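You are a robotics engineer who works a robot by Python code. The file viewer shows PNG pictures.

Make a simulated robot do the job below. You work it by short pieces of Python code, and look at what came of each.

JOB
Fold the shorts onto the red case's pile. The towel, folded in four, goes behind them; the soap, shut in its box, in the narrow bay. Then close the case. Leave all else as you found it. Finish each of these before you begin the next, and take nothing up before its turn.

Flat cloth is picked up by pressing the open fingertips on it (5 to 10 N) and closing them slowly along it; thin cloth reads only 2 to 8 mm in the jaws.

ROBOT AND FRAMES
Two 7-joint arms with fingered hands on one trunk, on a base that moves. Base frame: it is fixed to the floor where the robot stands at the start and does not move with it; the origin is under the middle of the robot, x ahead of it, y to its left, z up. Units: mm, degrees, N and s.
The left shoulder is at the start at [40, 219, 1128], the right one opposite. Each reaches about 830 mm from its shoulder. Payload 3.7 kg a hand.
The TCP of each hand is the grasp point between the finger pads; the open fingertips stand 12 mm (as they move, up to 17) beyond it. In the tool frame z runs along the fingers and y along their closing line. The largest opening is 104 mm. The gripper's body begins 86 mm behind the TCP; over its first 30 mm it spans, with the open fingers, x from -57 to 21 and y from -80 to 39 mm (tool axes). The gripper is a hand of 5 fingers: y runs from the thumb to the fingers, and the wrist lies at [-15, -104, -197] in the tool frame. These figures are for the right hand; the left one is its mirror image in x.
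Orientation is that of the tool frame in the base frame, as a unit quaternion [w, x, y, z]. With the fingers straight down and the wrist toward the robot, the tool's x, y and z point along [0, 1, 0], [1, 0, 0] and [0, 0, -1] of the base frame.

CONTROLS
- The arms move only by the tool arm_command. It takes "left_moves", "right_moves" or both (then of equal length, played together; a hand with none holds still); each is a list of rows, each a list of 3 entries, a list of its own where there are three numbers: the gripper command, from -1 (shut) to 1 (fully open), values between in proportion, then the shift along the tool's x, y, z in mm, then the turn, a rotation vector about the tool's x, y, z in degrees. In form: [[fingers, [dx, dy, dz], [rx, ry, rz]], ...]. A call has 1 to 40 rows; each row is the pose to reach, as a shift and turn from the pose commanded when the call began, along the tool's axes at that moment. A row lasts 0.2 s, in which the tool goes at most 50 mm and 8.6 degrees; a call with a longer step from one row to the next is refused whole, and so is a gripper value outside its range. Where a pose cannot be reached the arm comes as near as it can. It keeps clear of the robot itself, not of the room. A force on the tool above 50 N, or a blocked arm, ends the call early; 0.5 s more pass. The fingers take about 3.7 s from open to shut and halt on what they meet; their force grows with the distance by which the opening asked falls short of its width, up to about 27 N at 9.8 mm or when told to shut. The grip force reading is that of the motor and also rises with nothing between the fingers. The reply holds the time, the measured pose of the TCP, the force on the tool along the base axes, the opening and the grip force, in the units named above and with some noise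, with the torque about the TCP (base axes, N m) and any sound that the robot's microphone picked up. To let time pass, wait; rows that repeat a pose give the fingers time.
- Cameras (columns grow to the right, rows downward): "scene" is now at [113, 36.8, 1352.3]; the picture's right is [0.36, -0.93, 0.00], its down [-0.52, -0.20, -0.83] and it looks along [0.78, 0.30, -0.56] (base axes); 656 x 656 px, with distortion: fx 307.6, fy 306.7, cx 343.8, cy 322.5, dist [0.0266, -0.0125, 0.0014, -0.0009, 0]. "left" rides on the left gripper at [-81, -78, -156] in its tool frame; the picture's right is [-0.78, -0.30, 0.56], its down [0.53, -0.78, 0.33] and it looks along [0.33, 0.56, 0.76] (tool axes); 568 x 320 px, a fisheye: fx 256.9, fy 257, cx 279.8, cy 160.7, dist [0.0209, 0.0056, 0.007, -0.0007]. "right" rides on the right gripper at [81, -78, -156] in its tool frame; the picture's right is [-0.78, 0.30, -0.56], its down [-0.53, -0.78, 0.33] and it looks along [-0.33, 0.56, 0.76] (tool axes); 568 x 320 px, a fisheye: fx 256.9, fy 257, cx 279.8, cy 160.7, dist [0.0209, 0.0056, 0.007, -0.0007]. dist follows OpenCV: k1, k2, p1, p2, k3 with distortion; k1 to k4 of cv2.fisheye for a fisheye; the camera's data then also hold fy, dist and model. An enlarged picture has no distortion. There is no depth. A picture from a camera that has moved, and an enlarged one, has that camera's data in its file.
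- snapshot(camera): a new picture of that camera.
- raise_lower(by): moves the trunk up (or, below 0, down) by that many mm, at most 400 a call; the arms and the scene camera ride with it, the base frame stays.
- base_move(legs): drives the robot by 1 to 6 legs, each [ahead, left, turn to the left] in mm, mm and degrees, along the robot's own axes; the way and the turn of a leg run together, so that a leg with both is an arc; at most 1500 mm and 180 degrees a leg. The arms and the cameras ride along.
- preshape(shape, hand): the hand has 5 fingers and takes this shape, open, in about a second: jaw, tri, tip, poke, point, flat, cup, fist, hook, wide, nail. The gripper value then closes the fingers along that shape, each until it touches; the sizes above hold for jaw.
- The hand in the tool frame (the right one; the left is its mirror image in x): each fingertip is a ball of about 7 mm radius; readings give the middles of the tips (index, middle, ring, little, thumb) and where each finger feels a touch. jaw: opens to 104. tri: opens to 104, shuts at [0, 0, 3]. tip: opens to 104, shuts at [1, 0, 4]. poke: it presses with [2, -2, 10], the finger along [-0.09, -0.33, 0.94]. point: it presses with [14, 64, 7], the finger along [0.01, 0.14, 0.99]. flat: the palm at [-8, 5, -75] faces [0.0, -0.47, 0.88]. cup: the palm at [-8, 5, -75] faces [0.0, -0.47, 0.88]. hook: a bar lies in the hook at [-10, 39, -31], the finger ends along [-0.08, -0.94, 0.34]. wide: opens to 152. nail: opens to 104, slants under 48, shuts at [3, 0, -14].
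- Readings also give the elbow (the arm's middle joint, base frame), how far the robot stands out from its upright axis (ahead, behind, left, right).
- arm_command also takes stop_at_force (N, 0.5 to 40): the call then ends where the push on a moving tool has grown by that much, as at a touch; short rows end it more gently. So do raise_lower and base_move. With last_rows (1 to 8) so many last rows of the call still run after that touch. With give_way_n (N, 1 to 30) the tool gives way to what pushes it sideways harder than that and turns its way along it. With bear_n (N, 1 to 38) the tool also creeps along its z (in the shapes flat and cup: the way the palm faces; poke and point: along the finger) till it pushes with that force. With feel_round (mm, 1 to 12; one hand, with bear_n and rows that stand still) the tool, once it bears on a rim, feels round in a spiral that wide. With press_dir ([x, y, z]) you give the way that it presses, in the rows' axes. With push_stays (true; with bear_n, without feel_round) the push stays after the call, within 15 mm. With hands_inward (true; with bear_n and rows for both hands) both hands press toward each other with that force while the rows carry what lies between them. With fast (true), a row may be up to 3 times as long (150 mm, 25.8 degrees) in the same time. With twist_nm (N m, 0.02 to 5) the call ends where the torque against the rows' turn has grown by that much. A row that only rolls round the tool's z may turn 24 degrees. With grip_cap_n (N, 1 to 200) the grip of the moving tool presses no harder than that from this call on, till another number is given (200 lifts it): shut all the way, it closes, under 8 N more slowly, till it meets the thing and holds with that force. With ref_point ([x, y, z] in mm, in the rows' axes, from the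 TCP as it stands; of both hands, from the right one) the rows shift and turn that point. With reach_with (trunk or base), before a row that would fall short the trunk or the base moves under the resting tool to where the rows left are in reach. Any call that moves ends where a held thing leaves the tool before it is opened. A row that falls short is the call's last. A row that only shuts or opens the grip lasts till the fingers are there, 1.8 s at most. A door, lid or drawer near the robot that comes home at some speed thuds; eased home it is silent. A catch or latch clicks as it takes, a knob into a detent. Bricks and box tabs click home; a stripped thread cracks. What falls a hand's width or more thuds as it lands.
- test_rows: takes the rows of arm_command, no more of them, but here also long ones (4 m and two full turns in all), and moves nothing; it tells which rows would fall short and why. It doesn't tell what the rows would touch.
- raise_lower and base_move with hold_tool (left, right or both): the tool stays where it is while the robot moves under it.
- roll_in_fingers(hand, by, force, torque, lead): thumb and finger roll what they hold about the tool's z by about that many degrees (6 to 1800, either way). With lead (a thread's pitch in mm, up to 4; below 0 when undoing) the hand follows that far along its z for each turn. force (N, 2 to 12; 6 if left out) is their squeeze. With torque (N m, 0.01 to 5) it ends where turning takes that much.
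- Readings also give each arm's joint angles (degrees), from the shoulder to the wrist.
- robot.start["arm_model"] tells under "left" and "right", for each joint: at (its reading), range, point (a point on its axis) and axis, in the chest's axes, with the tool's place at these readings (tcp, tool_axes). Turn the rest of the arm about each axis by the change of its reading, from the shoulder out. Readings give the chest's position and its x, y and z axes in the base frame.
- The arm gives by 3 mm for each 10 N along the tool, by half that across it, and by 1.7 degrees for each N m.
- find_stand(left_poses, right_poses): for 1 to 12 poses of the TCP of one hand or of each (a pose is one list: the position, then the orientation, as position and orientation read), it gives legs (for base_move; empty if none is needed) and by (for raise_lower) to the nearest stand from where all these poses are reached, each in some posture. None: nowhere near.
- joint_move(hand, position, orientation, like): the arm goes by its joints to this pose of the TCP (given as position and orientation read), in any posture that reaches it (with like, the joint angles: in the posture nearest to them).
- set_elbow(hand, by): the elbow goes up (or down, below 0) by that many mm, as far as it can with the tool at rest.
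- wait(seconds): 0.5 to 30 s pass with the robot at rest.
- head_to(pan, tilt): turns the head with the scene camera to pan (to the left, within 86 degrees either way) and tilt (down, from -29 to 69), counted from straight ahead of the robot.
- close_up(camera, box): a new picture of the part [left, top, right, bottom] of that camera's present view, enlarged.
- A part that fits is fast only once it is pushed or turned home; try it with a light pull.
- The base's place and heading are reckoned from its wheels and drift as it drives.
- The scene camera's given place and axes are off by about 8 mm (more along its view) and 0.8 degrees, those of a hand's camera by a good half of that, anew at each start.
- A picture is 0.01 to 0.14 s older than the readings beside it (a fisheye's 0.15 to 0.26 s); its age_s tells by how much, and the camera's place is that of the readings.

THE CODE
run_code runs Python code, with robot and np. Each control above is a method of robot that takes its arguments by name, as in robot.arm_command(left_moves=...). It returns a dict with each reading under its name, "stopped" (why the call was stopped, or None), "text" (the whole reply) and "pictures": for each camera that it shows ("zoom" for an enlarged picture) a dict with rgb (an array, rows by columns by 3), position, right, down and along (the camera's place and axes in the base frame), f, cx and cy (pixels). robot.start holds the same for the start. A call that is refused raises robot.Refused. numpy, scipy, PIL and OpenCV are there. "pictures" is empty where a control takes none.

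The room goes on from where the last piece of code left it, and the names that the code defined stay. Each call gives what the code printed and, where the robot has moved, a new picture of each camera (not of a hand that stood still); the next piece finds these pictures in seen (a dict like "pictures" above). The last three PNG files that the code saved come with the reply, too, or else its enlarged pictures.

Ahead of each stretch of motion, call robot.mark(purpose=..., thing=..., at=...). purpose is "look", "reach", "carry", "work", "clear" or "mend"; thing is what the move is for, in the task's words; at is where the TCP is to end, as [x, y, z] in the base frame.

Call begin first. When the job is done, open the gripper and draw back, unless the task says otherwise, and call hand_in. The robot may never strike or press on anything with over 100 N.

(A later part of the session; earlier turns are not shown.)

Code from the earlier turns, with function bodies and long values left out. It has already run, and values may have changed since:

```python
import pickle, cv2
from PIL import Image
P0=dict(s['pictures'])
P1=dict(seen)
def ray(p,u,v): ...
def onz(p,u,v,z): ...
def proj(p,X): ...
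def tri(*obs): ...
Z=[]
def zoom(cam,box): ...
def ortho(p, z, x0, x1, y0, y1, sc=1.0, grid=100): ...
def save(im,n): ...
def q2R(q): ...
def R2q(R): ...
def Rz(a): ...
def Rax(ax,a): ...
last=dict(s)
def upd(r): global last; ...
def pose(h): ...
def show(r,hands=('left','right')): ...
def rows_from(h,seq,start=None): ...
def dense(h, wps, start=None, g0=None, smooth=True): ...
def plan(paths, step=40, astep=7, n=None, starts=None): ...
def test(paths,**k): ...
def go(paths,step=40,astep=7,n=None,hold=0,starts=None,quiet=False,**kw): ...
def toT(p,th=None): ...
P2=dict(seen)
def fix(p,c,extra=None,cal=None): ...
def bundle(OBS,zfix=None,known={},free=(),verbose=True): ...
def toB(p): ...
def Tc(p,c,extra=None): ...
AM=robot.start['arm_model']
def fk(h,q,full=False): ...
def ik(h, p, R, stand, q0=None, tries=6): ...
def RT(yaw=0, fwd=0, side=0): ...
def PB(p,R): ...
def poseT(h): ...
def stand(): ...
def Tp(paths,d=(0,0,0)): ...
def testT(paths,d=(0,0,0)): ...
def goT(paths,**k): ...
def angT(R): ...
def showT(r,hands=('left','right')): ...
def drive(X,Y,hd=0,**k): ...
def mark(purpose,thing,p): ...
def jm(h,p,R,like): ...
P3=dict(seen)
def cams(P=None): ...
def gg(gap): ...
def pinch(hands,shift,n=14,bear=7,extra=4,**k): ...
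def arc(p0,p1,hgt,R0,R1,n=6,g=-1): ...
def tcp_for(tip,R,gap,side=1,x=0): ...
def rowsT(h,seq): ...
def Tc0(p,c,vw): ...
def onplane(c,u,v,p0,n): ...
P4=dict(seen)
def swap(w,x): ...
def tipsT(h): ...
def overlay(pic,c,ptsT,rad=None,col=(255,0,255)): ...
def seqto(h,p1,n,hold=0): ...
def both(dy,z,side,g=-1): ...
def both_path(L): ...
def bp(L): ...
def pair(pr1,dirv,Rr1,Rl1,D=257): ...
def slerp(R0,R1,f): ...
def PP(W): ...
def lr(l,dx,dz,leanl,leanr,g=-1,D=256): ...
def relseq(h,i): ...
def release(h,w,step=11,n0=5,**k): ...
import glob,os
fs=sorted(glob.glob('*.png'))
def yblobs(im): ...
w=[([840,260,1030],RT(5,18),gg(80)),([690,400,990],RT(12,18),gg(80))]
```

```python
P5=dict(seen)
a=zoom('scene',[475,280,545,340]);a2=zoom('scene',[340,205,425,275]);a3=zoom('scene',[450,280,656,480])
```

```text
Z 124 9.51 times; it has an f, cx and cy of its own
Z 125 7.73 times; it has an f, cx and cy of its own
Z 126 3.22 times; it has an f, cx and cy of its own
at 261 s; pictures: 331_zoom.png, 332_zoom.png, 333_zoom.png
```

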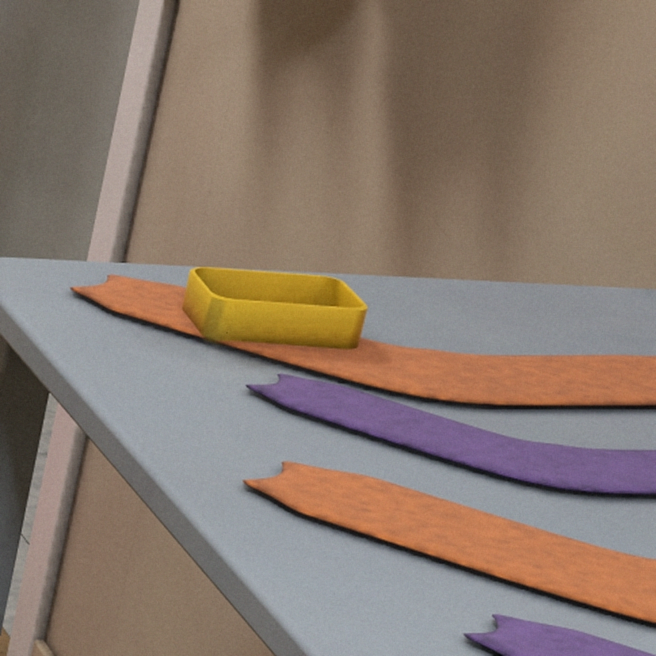

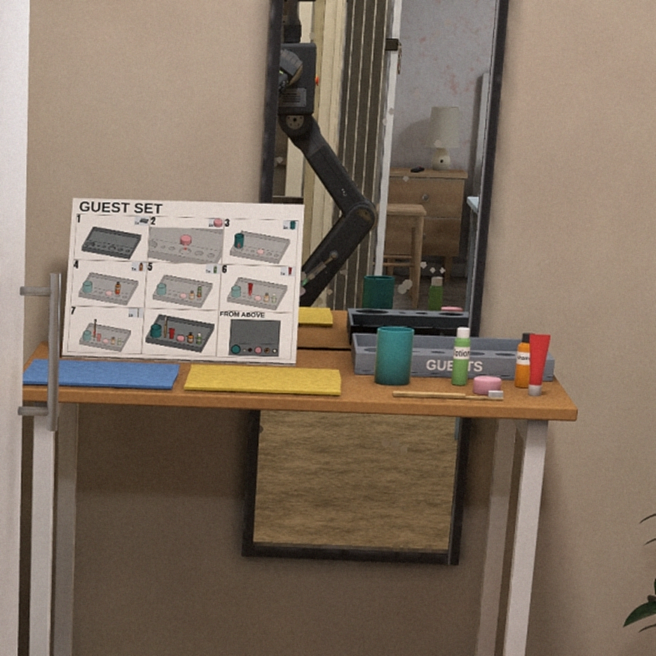

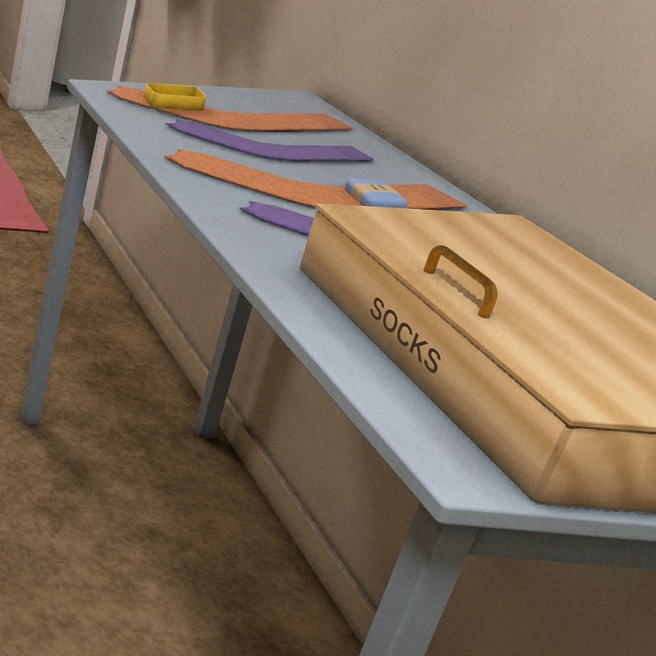

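```python
S=Tc(P5['scene'],'scene');A=Tc(Z[124],'scene');A3=Tc(Z[126],'scene')
f1=onz(S,531,594,0);f2=onz(A3,30,424,0);f3=onz(A3,205,438,0);print('feet',f1,f2,f3)
for z in(740,780,820): print(z,onz(A3,[440,69,305],[522,80,90],z),'box',onz(A,[210,360],[340,347],z))
print('wardrobe',onz(S,[320,334,300],[378,377,440],0),'wall',onz(S,[480,560,630],[350,470,600],0),'rug',onz(S,[420,464],[346,349],0))
save(ortho(S,0,-1300,1000,-2600,500,0.3,grid=200),'o1.png')
z=zoom('scene',[550,325,590,355])
```

```text
feet [-411.3 -257.9    0. ] [ -409.1 -1369.2     0. ] [ -786.6 -1368.      0. ]
740 [[ -410.5  -278.9   740. ]
 [ -427.5 -1595.2   740. ]
 [ -921.7 -1607.8   740. ]] box [[ -549.2 -1438.5   740. ]
 [ -648.3 -1440.2   740. ]]
780 [[ -370.3  -231.4   780. ]
 [ -386.3 -1470.    780. ]
 [ -851.3 -1481.8   780. ]] box [[ -500.8 -1322.5   780. ]
 [ -594.1 -1324.1   780. ]]
820 [[ -330.2  -183.9   820. ]
 [ -345.2 -1344.7   820. ]
 [ -781.  -1355.8   820. ]] box [[ -452.5 -1206.5   820. ]
 [ -539.9 -1208.    820. ]]
wardrobe [[  652.8 -1643.3     0. ]
 [  539.  -1673.5     0. ]
 [  656.9  -937.9     0. ]] wall [[ -852.8 -2362.9     0. ]
 [ -847.4  -895.7     0. ]
 [ -786.3  -275.9     0. ]] rug [[ -260.9 -2366.8     0. ]
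 [ -696.9 -2362.3     0. ]]
Z 127 15.05 times; it has an f, cx and cy of its own
at 261 s; pictures: o1.png
```

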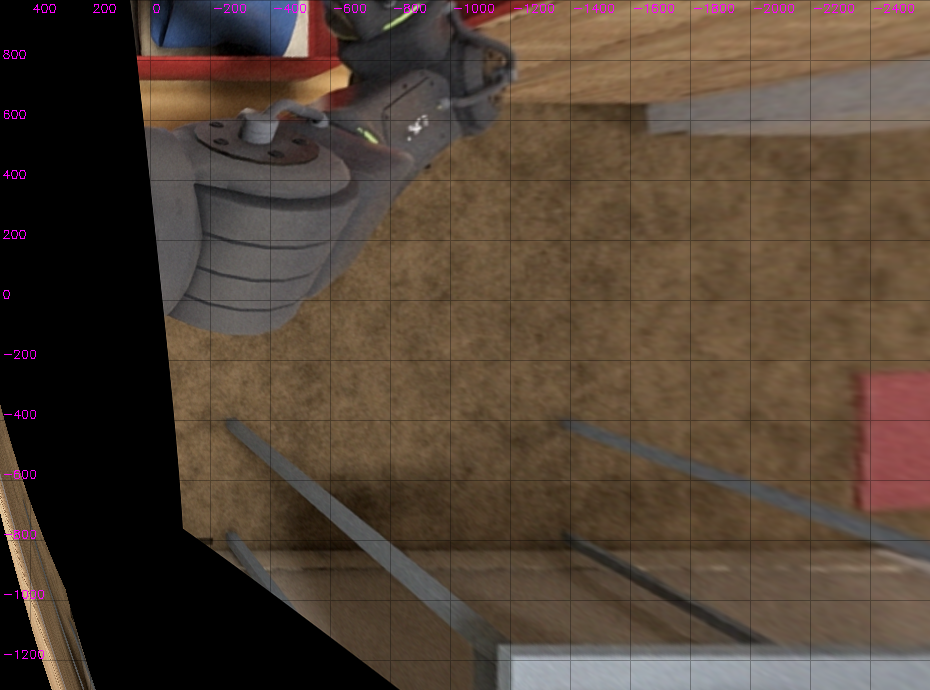

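```python
st=stand();print(st)
def rel(x,y,z,st=None):
    st=st or stand();return np.array([st[0],st[1],0])+Rz(st[2])@np.array([x,y,0])+[0,0,z]
pr_=rel(470,-215,1000);pl_=rel(470,215,1000)
print(ik('right',pr_,RT(0,48),st,q0=[-5,8,0,130,0,-35,0]),ik('left',pl_,RT(0,48),st,q0=[-5,8,0,130,0,-35,0]))
print(last['left_joint angles'],last['right_joint angles'])
```

```text
(np.float64(201.2), np.float64(616.0), 0.3, 1175.9)
(np.float64(0.0), array([ -4.,   7.,  -1., 140.,  -2., -51.,   8.]), array([238., 357., 861.])) (np.float64(0.0), array([ -5.,   8.,  -0., 140.,   0., -50.,   8.]), array([234., 878., 862.]))
[49.9, 89.7, -67.5, 125.7, 28.3, -31.4, 57.7] [35.0, 56.0, -30.8, 135.2, 33.5, -77.4, 42.3]
at 261 s; pictures: none, as the robot has not moved
```

```python
pr_=rel(490,-210,1015);pl_=rel(490,210,1015)
mark('reach','soap box',pr_)
jm('right',pr_,RT(0,48),ik('right',pr_,RT(0,48),st,q0=[0,7,0,138,0,-50,8])[1])
mark('reach','soap box',pl_)
jm('left',pl_,RT(0,48),ik('left',pl_,RT(0,48),st,q0=[0,7,0,138,0,-50,8])[1])
print(last['stands out'])
def legs_to(pts):
    x,y,h0,_=stand();L=[]
    for X,Y,hd in pts:
        dth=hd-h0;al=Rz(-(h0+dth/2))@np.array([X-x,Y-y,0])/np.sinc(np.radians(dth)/2/np.pi);L.append([float(al[0]),float(al[1]),float(dth)]);x,y,h0=X,Y,hd
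    return L
print(legs_to([(60,625,-35),(35,610,-90)]))
```

```text
t 263.7 stopped: None
right [ 692.1  408.  1015.5] rot [  0.1 -48.    0.1] F [ 0.7 -1.4  0.7] gap 81.8 gf 0.0 elb [ 346.4  118.1 1066.1] j [ 41.  65. -64. 143. -22. -73.  85.]
stand [ 201.2  616.     0.3 1175.9]
t 266.0 stopped: None
left [ 689.9  828.6 1015.4] rot [ -0.  -47.8   0.1] F [ 0.7  0.8 -0.8] gap 51.5 gf 0.1 elb [ 338.9 1115.8 1061. ] j [ 38.  65. -61. 143. -22. -72.  84.]
stand [ 201.2  616.     0.3 1175.9]
[540.0, 320.0, 560.0, 570.0]
[[-139.6577538153007, -34.05247337989781, -35.3], [1.830939874928362, -30.249613968458902, -55.0]]
at 266 s; pictures: scene, right, left
```

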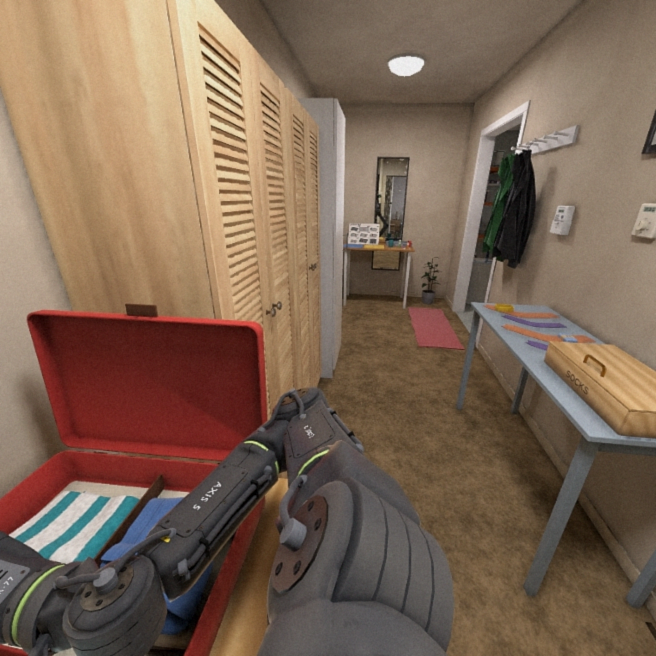

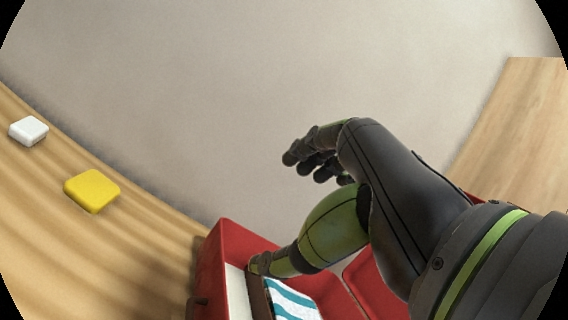

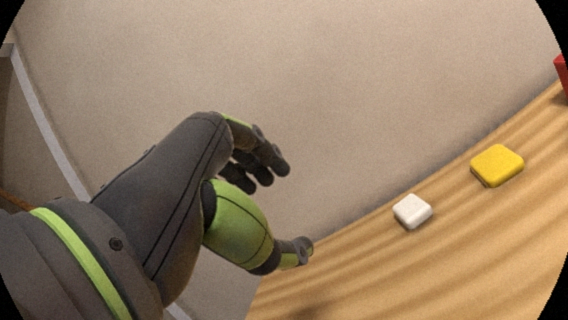

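```python
mark('reach','soap box',pl_)
r=upd(robot.set_elbow(hand='left',by=-190));showT(r,('left',))
mark('reach','soap box',pr_)
r=upd(robot.set_elbow(hand='right',by=-190));showT(r,('right',))
print(last['stands out'])
```

```text
t 268.0 stopped: None
left [ 689.7  827.1 1014.7] rot [  0.1 -47.8   0.1] F [ 0.2  0.7 -0.6] gap 51.5 gf 0.0 elb [252.5 922.6 869. ] j [ -1.  16.  -6. 143.  -6. -56.  20.]
stand [ 201.2  616.     0.3 1177.1]
t 270.2 stopped: None
right [ 692.2  407.6 1014.3] rot [  0.1 -47.9  -0.2] F [ 0.4 -1.3  0.1] gap 81.8 gf 0.1 elb [258.5 295.7 874. ] j [ -0.  19.  -8. 143.  -8. -56.  25.]
stand [ 201.2  616.     0.3 1176.2]
[540.0, 320.0, 360.0, 390.0]
at 270 s; pictures: scene
```

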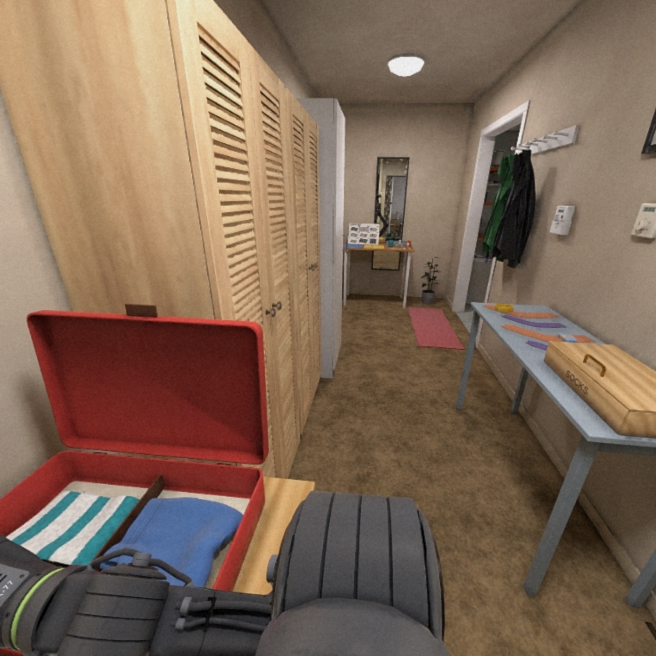

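```python
mark('reach','soap box',[-175,120,1060])
r=upd(robot.raise_lower(by=45))
r=upd(robot.base_move(legs=legs_to([(65,630,-35),(40,605,-90)])));showT(r)
r=upd(robot.head_to(pan=-12,tilt=30))
```

```text
t 276.4 stopped: None
left [ 259.   117.8 1058.6] rot [-37.4 -37.6 -83.5] F [ 0.9 -0.4 -0.8] gap 51.5 gf 0.1 elb [343.  549.1 913.9] j [  0.  16.  -6. 140.  -5. -54.  19.]
right [-162.1  110.  1059.1] rot [-37.2 -37.6 -83.7] F [-1.3 -0.5  1.2] gap 81.8 gf 0.0 elb [-278.1  535.5  918.9] j [  1.  19.  -8. 139.  -8. -55.  24.]
stand [  40.6  605.8  -89.4 1224.6]
at 278 s; pictures: scene, right, left
```

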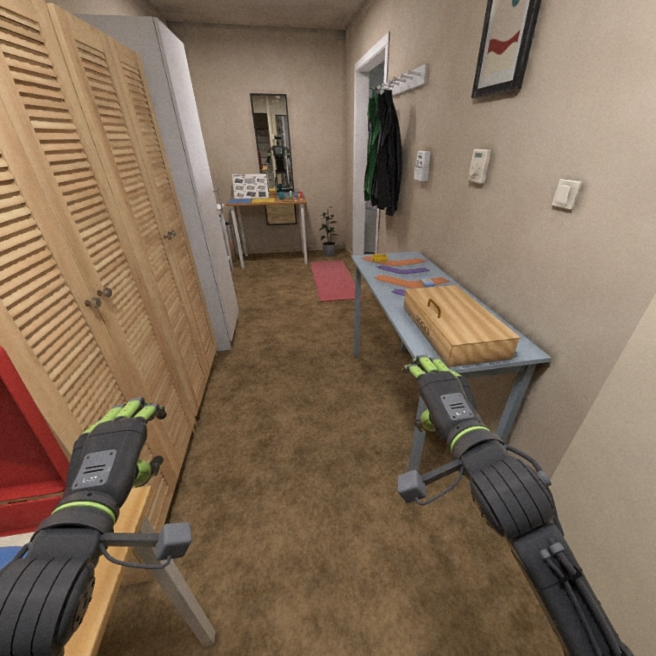

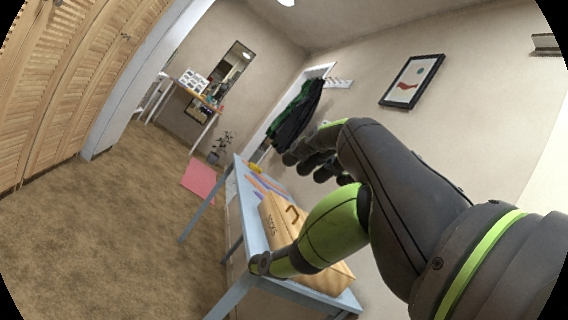

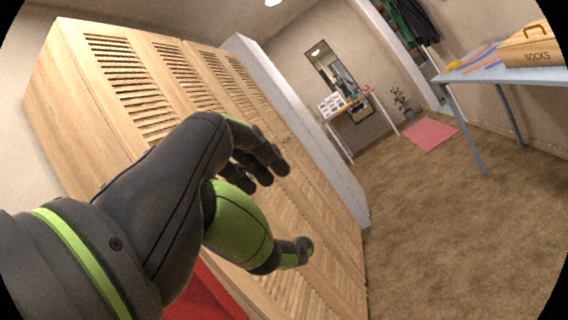

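```python
K=cams();S=K['scene'];Rc=K['right']
print('sock table corner',tri((S,551,359),(Rc,362,312)),tri((S,352,256),(Rc,234,153),(K['left'],430,81)))
print('box',tri((S,380,258),(Rc,255,166),(K['left'],454,65)))
print('sock table feet',onz(S,357,358,0),'table leg',onz(S,209,643,0),'table corner',onz(S,152,487,802),'case',onz(S,[0,65],[537,530],890))
for c,uv in((S,(640,343)),(S,(560,505)),(Rc,(568,165)),(Rc,(520,203))):
    d=ray(c,*uv)[0];print(c['position'],d[:2]/np.hypot(*d[:2])*100)
def line2(c,uv): d=ray(c,*uv)[0][:2];return c['position'][:2],d
o1,d1=line2(S,(600,424));o2,d2=line2(Rc,(545,183));t=np.linalg.solve(np.array([d1,-d2]).T,o2-o1);print('panel edge',o1+d1*t[0])
```

```text
sock table corner (array([-858.7, -256.4,  769.5]), [6.1, 6.1]) (array([ -362.3, -1401.7,   803.9]), [15.9, 5.5, 11.5])
box (array([ -496.3, -1237.7,   834.9]), [17.7, 11.5, 8.8])
sock table feet [ -416.8 -1352.8    -0. ] table leg [409.   60.6   0. ] table corner [364.5  16.8 802. ] case [[535.8 124.4 890. ]
 [436.2 131.5 890. ]]
[  31.   480.3 1452.5] [-86.4 -50.3]
[  31.   480.3 1452.5] [-88.3 -47. ]
[ -82.5  281.9 1106.8] [-95.5 -29.6]
[ -82.5  281.9 1106.8] [-92.2 -38.7]
panel edge [-772.1   30.2]
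at 278 s; pictures: none, as the robot has not moved
```

```python
mark('reach','soap box',[-175,-1390,1060])
r=upd(robot.base_move(legs=legs_to([(40,-150,-90),(45,-900,-90)])));showT(r)
r=upd(robot.head_to(pan=-52,tilt=42))
```

```text
t 286.9 stopped: None
left [  268.9 -1366.   1058. ] rot [-37.2 -37.8 -83.3] F [ 0.8 -0.6 -0.7] gap 51.5 gf 0.0 elb [ 352.8 -945.   915. ] j [  2.  16.  -6. 138.  -5. -55.  19.]
right [ -152.2 -1375.3  1058.1] rot [-37.1 -37.7 -83.5] F [-1.4 -0.6  0.7] gap 81.8 gf 0.0 elb [-268.  -960.5  920. ] j [  2.  19.  -8. 138.  -7. -56.  24.]
stand [  47.3 -884.3  -89.  1219.6]
at 288 s; pictures: scene, right, left
```

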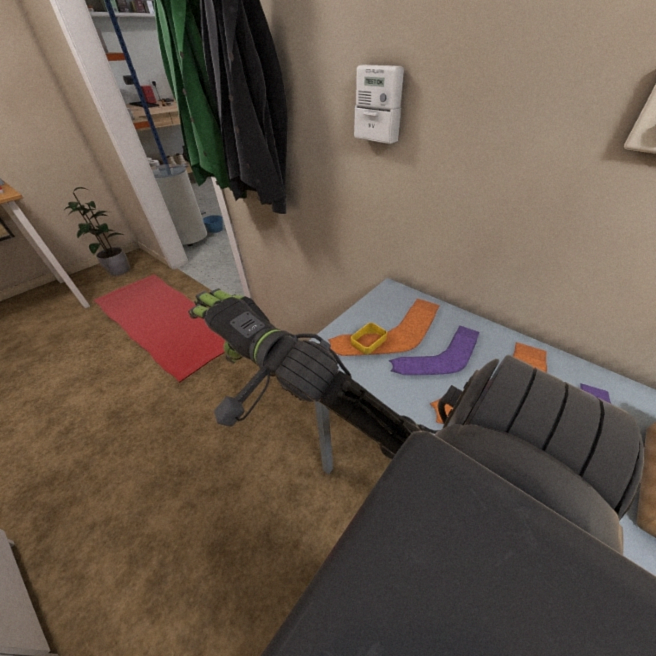

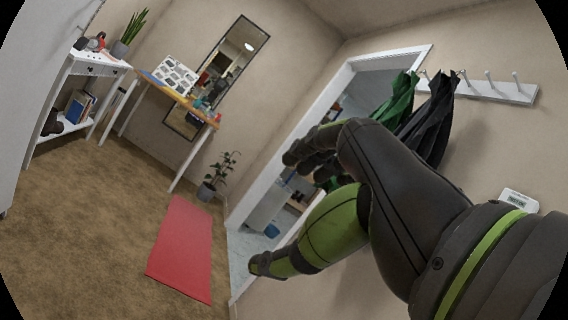

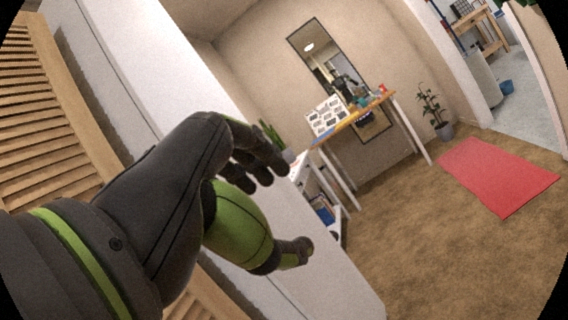

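```python
P6=dict(seen);K=cams();S=K['scene']
a=zoom('scene',[335,305,405,375]);A6=Tc(a,'scene');save(a['rgb'],'z1.png')
save(Z[127]['rgb'],'z2.png')
print('foot',onz(S,328,472,0))
for z in(780,795,810): print(z,'table far corner',onz(S,388,277,z),'box',onz(S,369,340,z+10))
print(tri((S,369,333),(Tc(Z[124],'scene'),275,288)))
```

```text
Z 128 9.36 times; it has an f, cx and cy of its own
foot [ -398.1 -1380.6     0. ]
780 table far corner [ -852.2 -1445.5   780. ] box [ -533.9 -1301.9   790. ]
795 table far corner [ -832.7 -1434.3   795. ] box [ -521.7 -1293.9   805. ]
810 table far corner [ -813.3 -1423.1   810. ] box [ -509.4 -1285.8   820. ]
(array([ -524.3, -1298.4,   826. ]), [1.8, 1.8])
at 288 s; pictures: z1.png, z2.png
```

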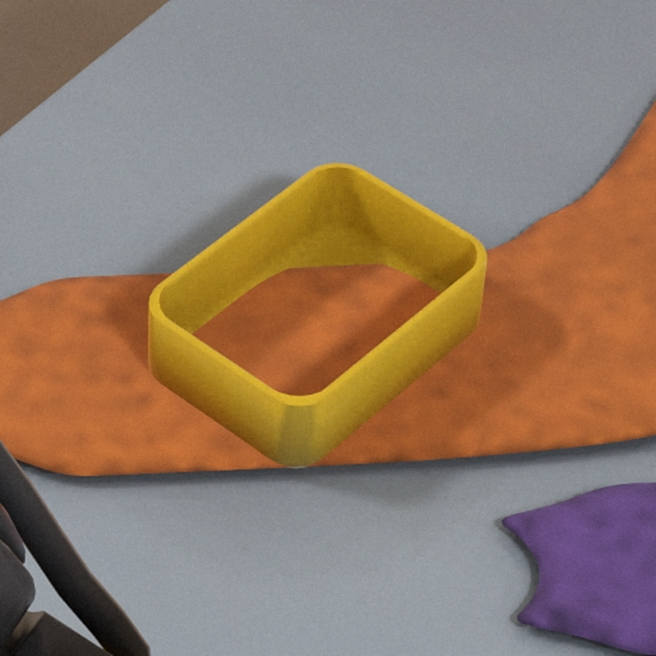

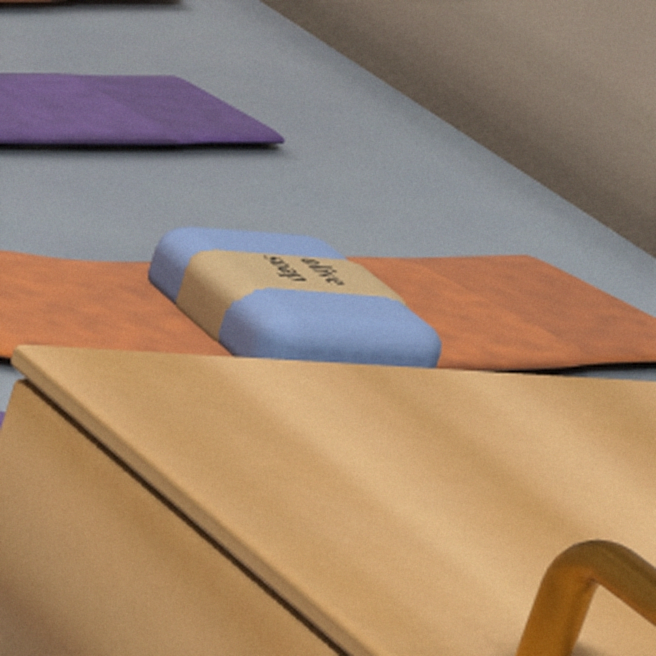

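```python
r=robot.snapshot(camera="scene")
print(r['text'][:1500])
from PIL import Image
Image.fromarray(r['pictures']['scene']['rgb']).resize((1312,1312),Image.LANCZOS).save('s0.png')
```

```text
taken
at 288 s; pictures: s0.png
```

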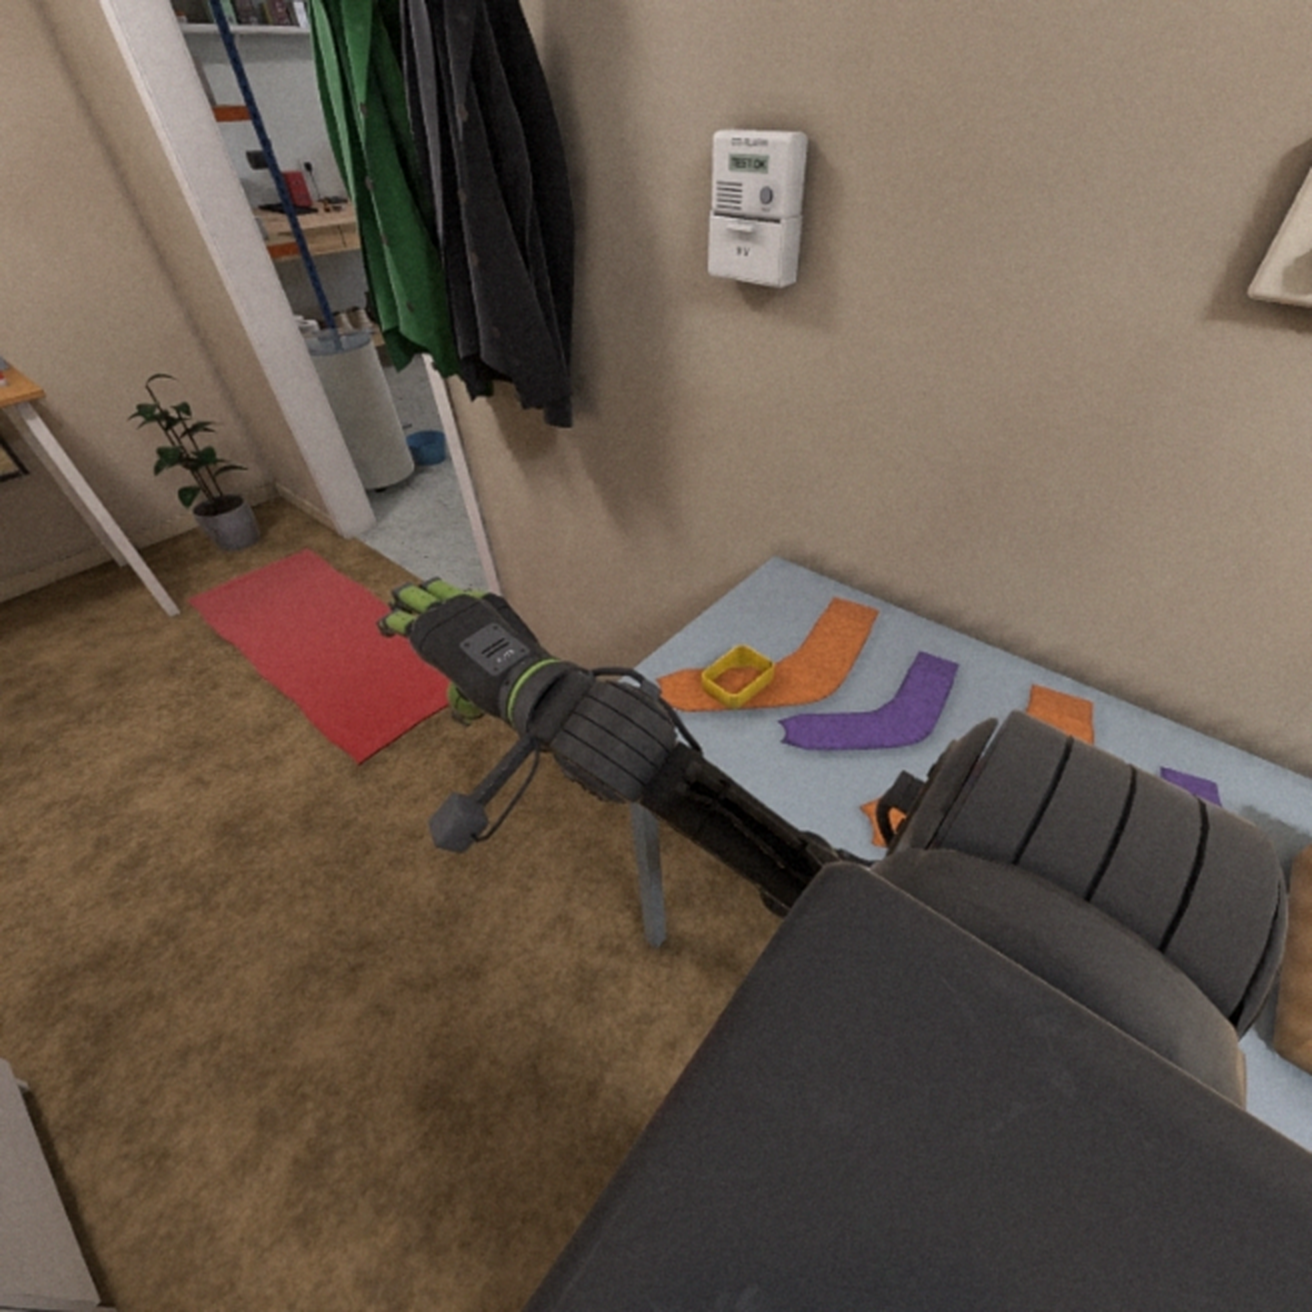

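```python
save(Z[127]['rgb'],'a.png');save(Z[128]['rgb'],'b.png')
z=zoom('scene',[330,300,410,380]);save(z['rgb'],'c.png')
print(Z[127]['position'],Z[128]['position'])
```

```text
Z 129 8.18 times; it has an f, cx and cy of its own
[  75.9  573.6 1420.9] [ 300.5 -912.8 1430.9]
at 288 s; pictures: a.png, b.png, c.png
```

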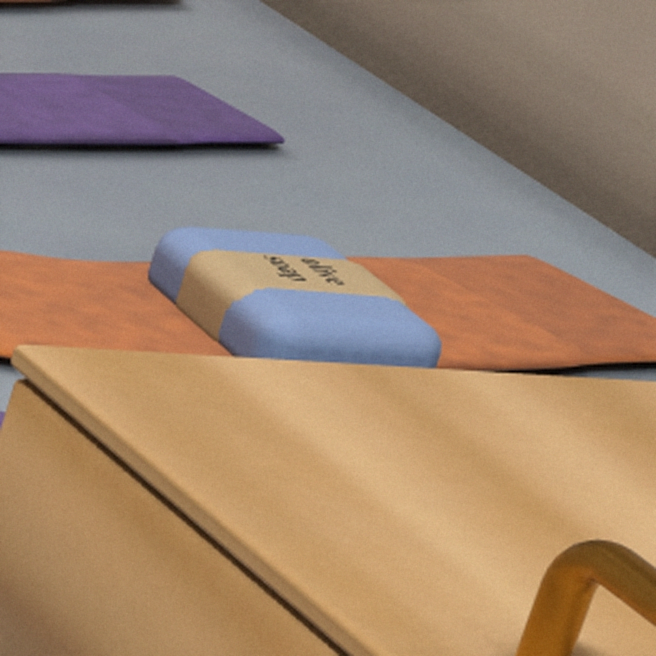

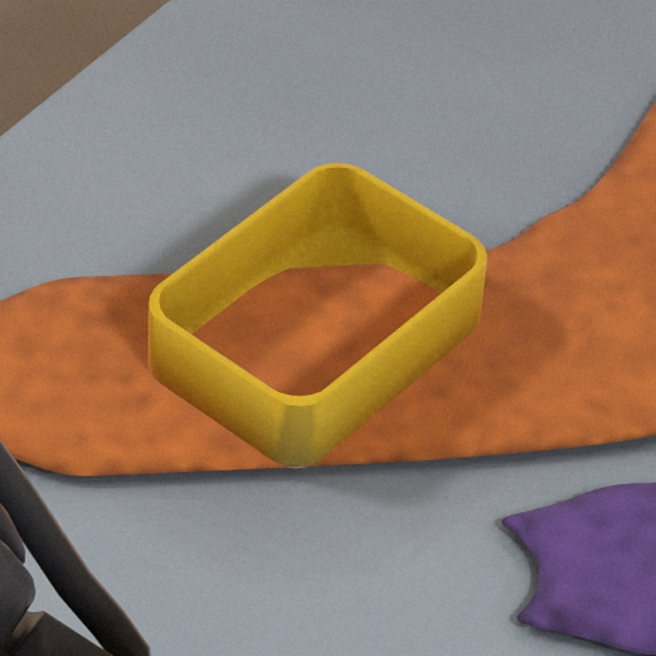

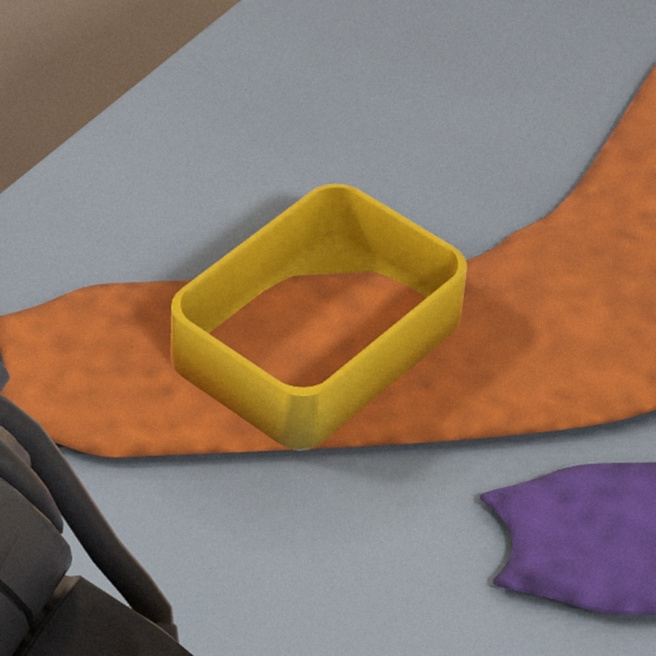

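```python
def sheet(idx,w=218,cols=6):
    rows=(len(idx)+cols-1)//cols
    S=np.zeros((rows*w,cols*w,3),np.uint8)
    for k,i in enumerate(idx):
        im=Z[i]['rgb'];s=w/max(im.shape[:2]);im=cv2.resize(im,None,fx=s,fy=s,interpolation=cv2.INTER_AREA)[:w,:w].copy()
        cv2.putText(im,str(i),(3,16),0,0.6,(255,0,255),2)
        S[(k//cols)*w:(k//cols)*w+im.shape[0],(k%cols)*w:(k%cols)*w+im.shape[1]]=im
    return S
save(sheet(list(range(94,130))),'a.png');save(sheet(list(range(0,36))),'b.png')
```

```text
at 288 s; pictures: a.png, b.png
```

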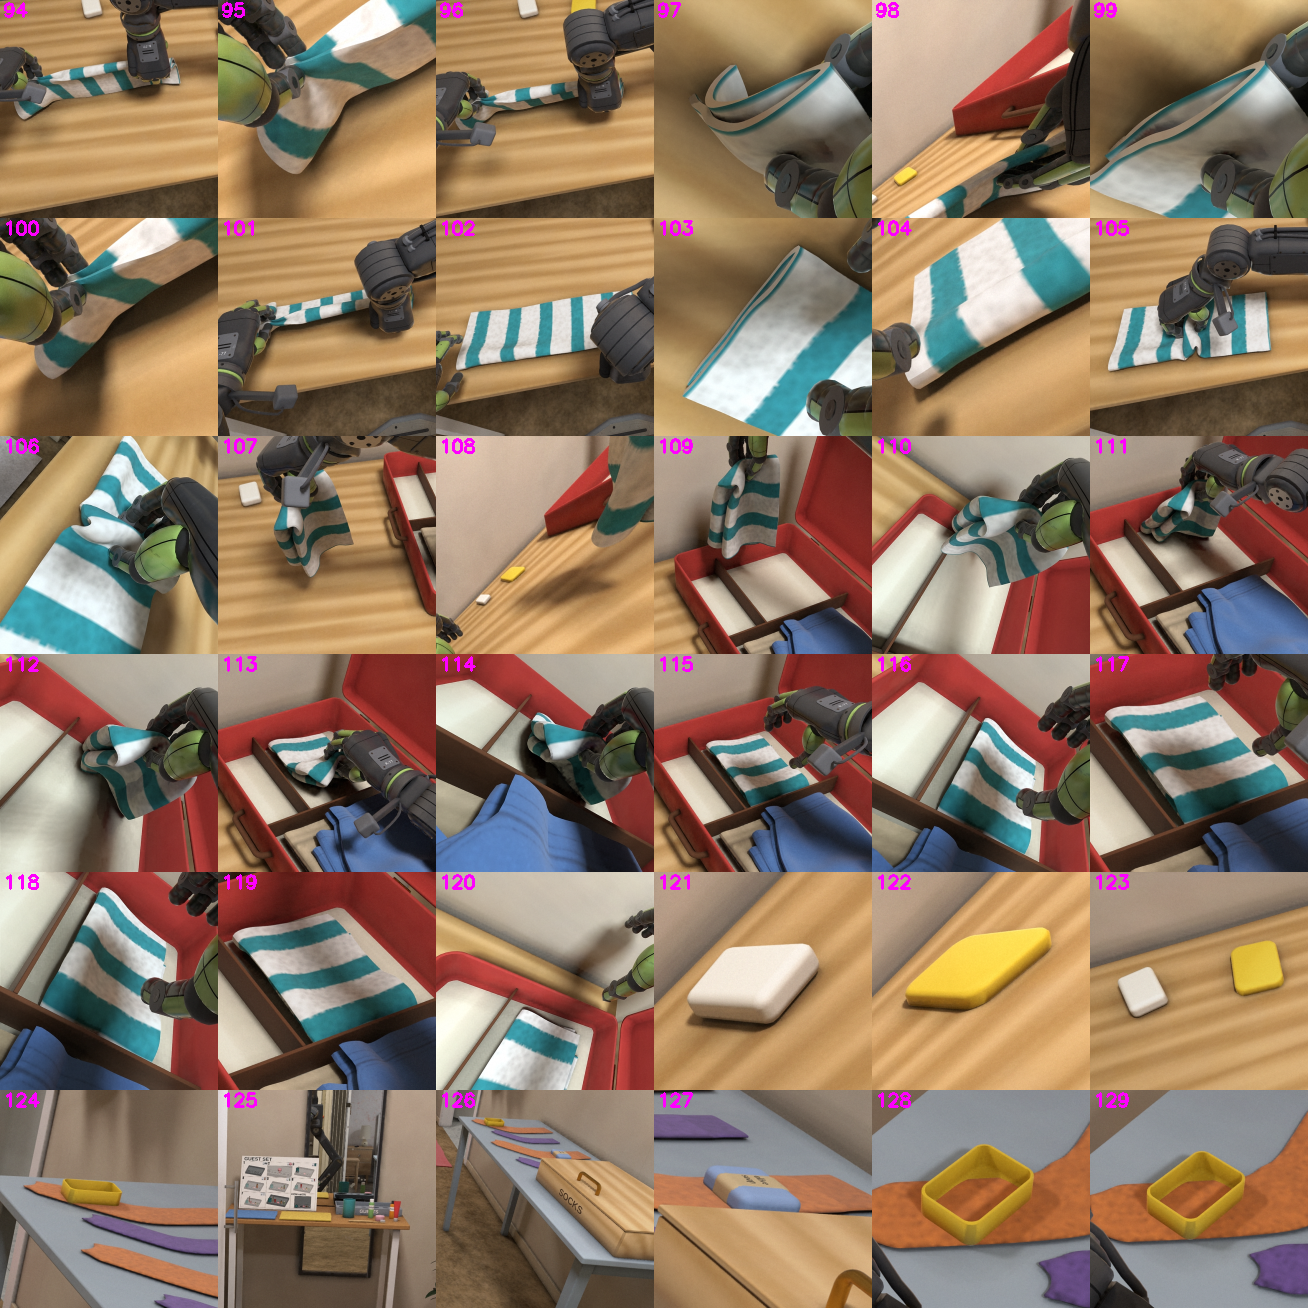

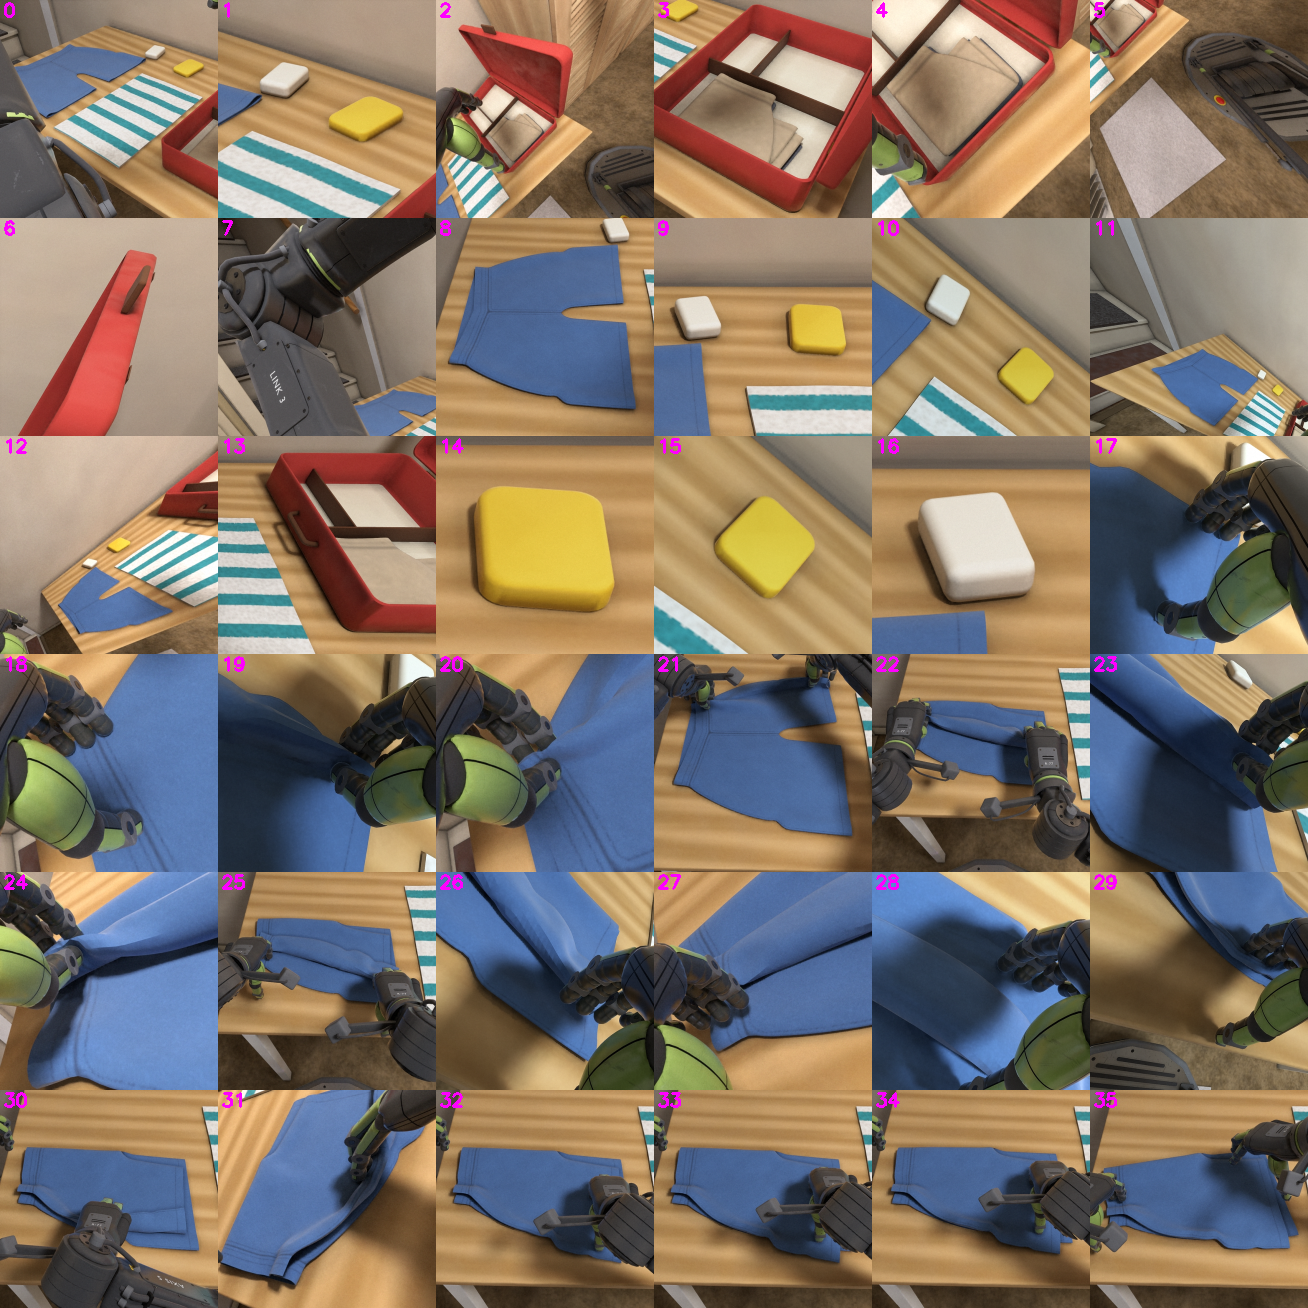

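```python
r=robot.snapshot(camera="right");save(cv2.resize(r['pictures']['right']['rgb'],None,fx=2,fy=2,interpolation=cv2.INTER_CUBIC),'a.png')
A=Tc(Z[129],'scene')
for zr in (815,825):
    print(zr,[onz(A,u,v,zr).round(0) for u,v in [(165,304),(335,177),(474,261),(305,401)]])
save(ortho(A,820,-620,-440,-1390,-1210,4,20),'b.png')
st=stand();print(st,last['right_joint angles'])
for lean in (0,10,20):
  for yaw in (-90,-180):
    R=Rz(yaw)@RT(0,lean)
    print(lean,yaw,ik('right',[-525,-1298,812],R,st,last['right_joint angles']))
print(AM['right']['range'])
```

```text
815 [array([ -489., -1337.,   815.]), array([ -579., -1329.,   815.]), array([ -574., -1266.,   815.]), array([ -483., -1273.,   815.])]
825 [array([ -481., -1330.,   825.]), array([ -569., -1323.,   825.]), array([ -565., -1261.,   825.]), array([ -476., -1267.,   825.])]
(np.float64(47.3), np.float64(-884.4), -89.0, 1219.5) [2.6, 18.7, -8.2, 138.0, -7.3, -55.4, 23.9]
0 -90 (np.float64(0.0), array([ -1.,  41.,  29.,  78.,  55., -65., -32.]), array([-388., -944.,  986.]))
0 -180 (np.float64(0.0), array([ 13.,  28.,  17.,  83., -13., -91.,  67.]), array([ -323., -1012.,   953.]))
10 -90 (np.float64(0.0), array([ -5.,  36.,  35.,  80.,  61., -59., -40.]), array([-369., -923.,  970.]))
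10 -180 (np.float64(0.0), array([ 15.,  16.,  25.,  85., -34., -83.,  62.]), array([ -264., -1023.,   931.]))
20 -90 (np.float64(0.0), array([ -6.,  30.,  42.,  80.,  68., -55., -53.]), array([-342., -916.,  951.]))
20 -180 (np.float64(0.0), array([ 12.,  15.,  19.,  85., -43., -80.,  70.]), array([ -261., -1009.,   926.]))
[[-66.0, 170.0], [-23.0, 147.0], [-147.0, 147.0], [2.0, 144.0], [-164.0, 164.0], [-115.0, 115.0], [-172.0, 172.0]]
at 288 s; pictures: a.png, b.png
```

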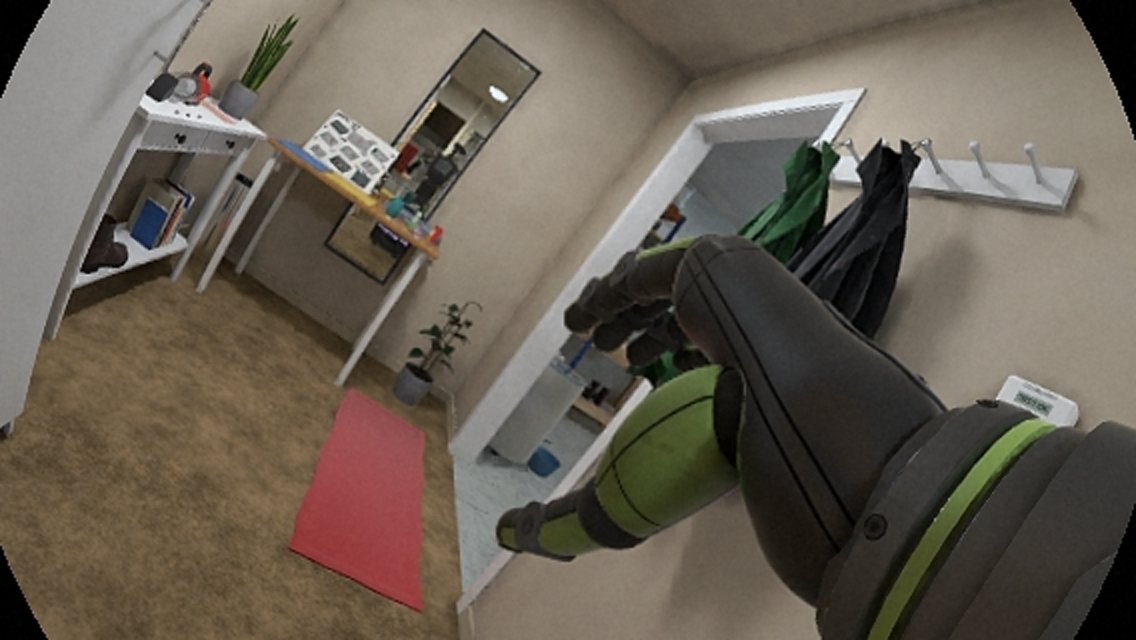

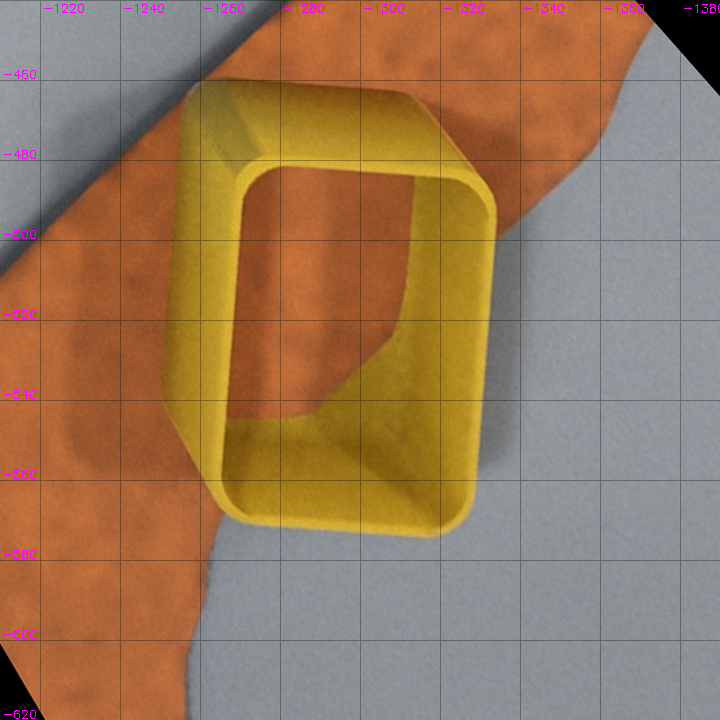

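```python
Rb=Rz(-94)@RT(0,0)
p0,R0=poseT('right')
path={'right':[(np.array([-380,-1322,1010.]),Rz(-93)@RT(0,15),1),(np.array([-500,-1301,945.]),Rb,1),(np.array([-524,-1298,900.]),Rb,1)]}
t=testT(path)
if 'every row' in t['text']:
    mark('reach','soap box',[-526,-1298,810])
    r=goT(path,step=42)
    z=zoom('right',[150,60,410,320]);save(z['rgb'],'a.png')
    z=zoom('scene',[310,270,430,390]);save(z['rgb'],'b.png')
```

```text
every row is in reach
t 291.2 stopped: None
right [ -524.7 -1297.2   899.4] rot [  0.2  -0.  -94. ] F [0.1 0.6 0.9] gap 95.9 gf 0.0 elb [-433.8 -919.8 1044.9] j [ -9.  55.  28.  88.  62. -67. -13.]
   right joints allow a turn about the tool's z of: [190.0, -90.0]
stand [  47.3 -884.4  -89.  1219.8]
Z 130 1.74 times; it has an f, cx and cy of its own
Z 131 5.46 times; it has an f, cx and cy of its own
at 291 s; pictures: scene, right, a.png, b.png
```

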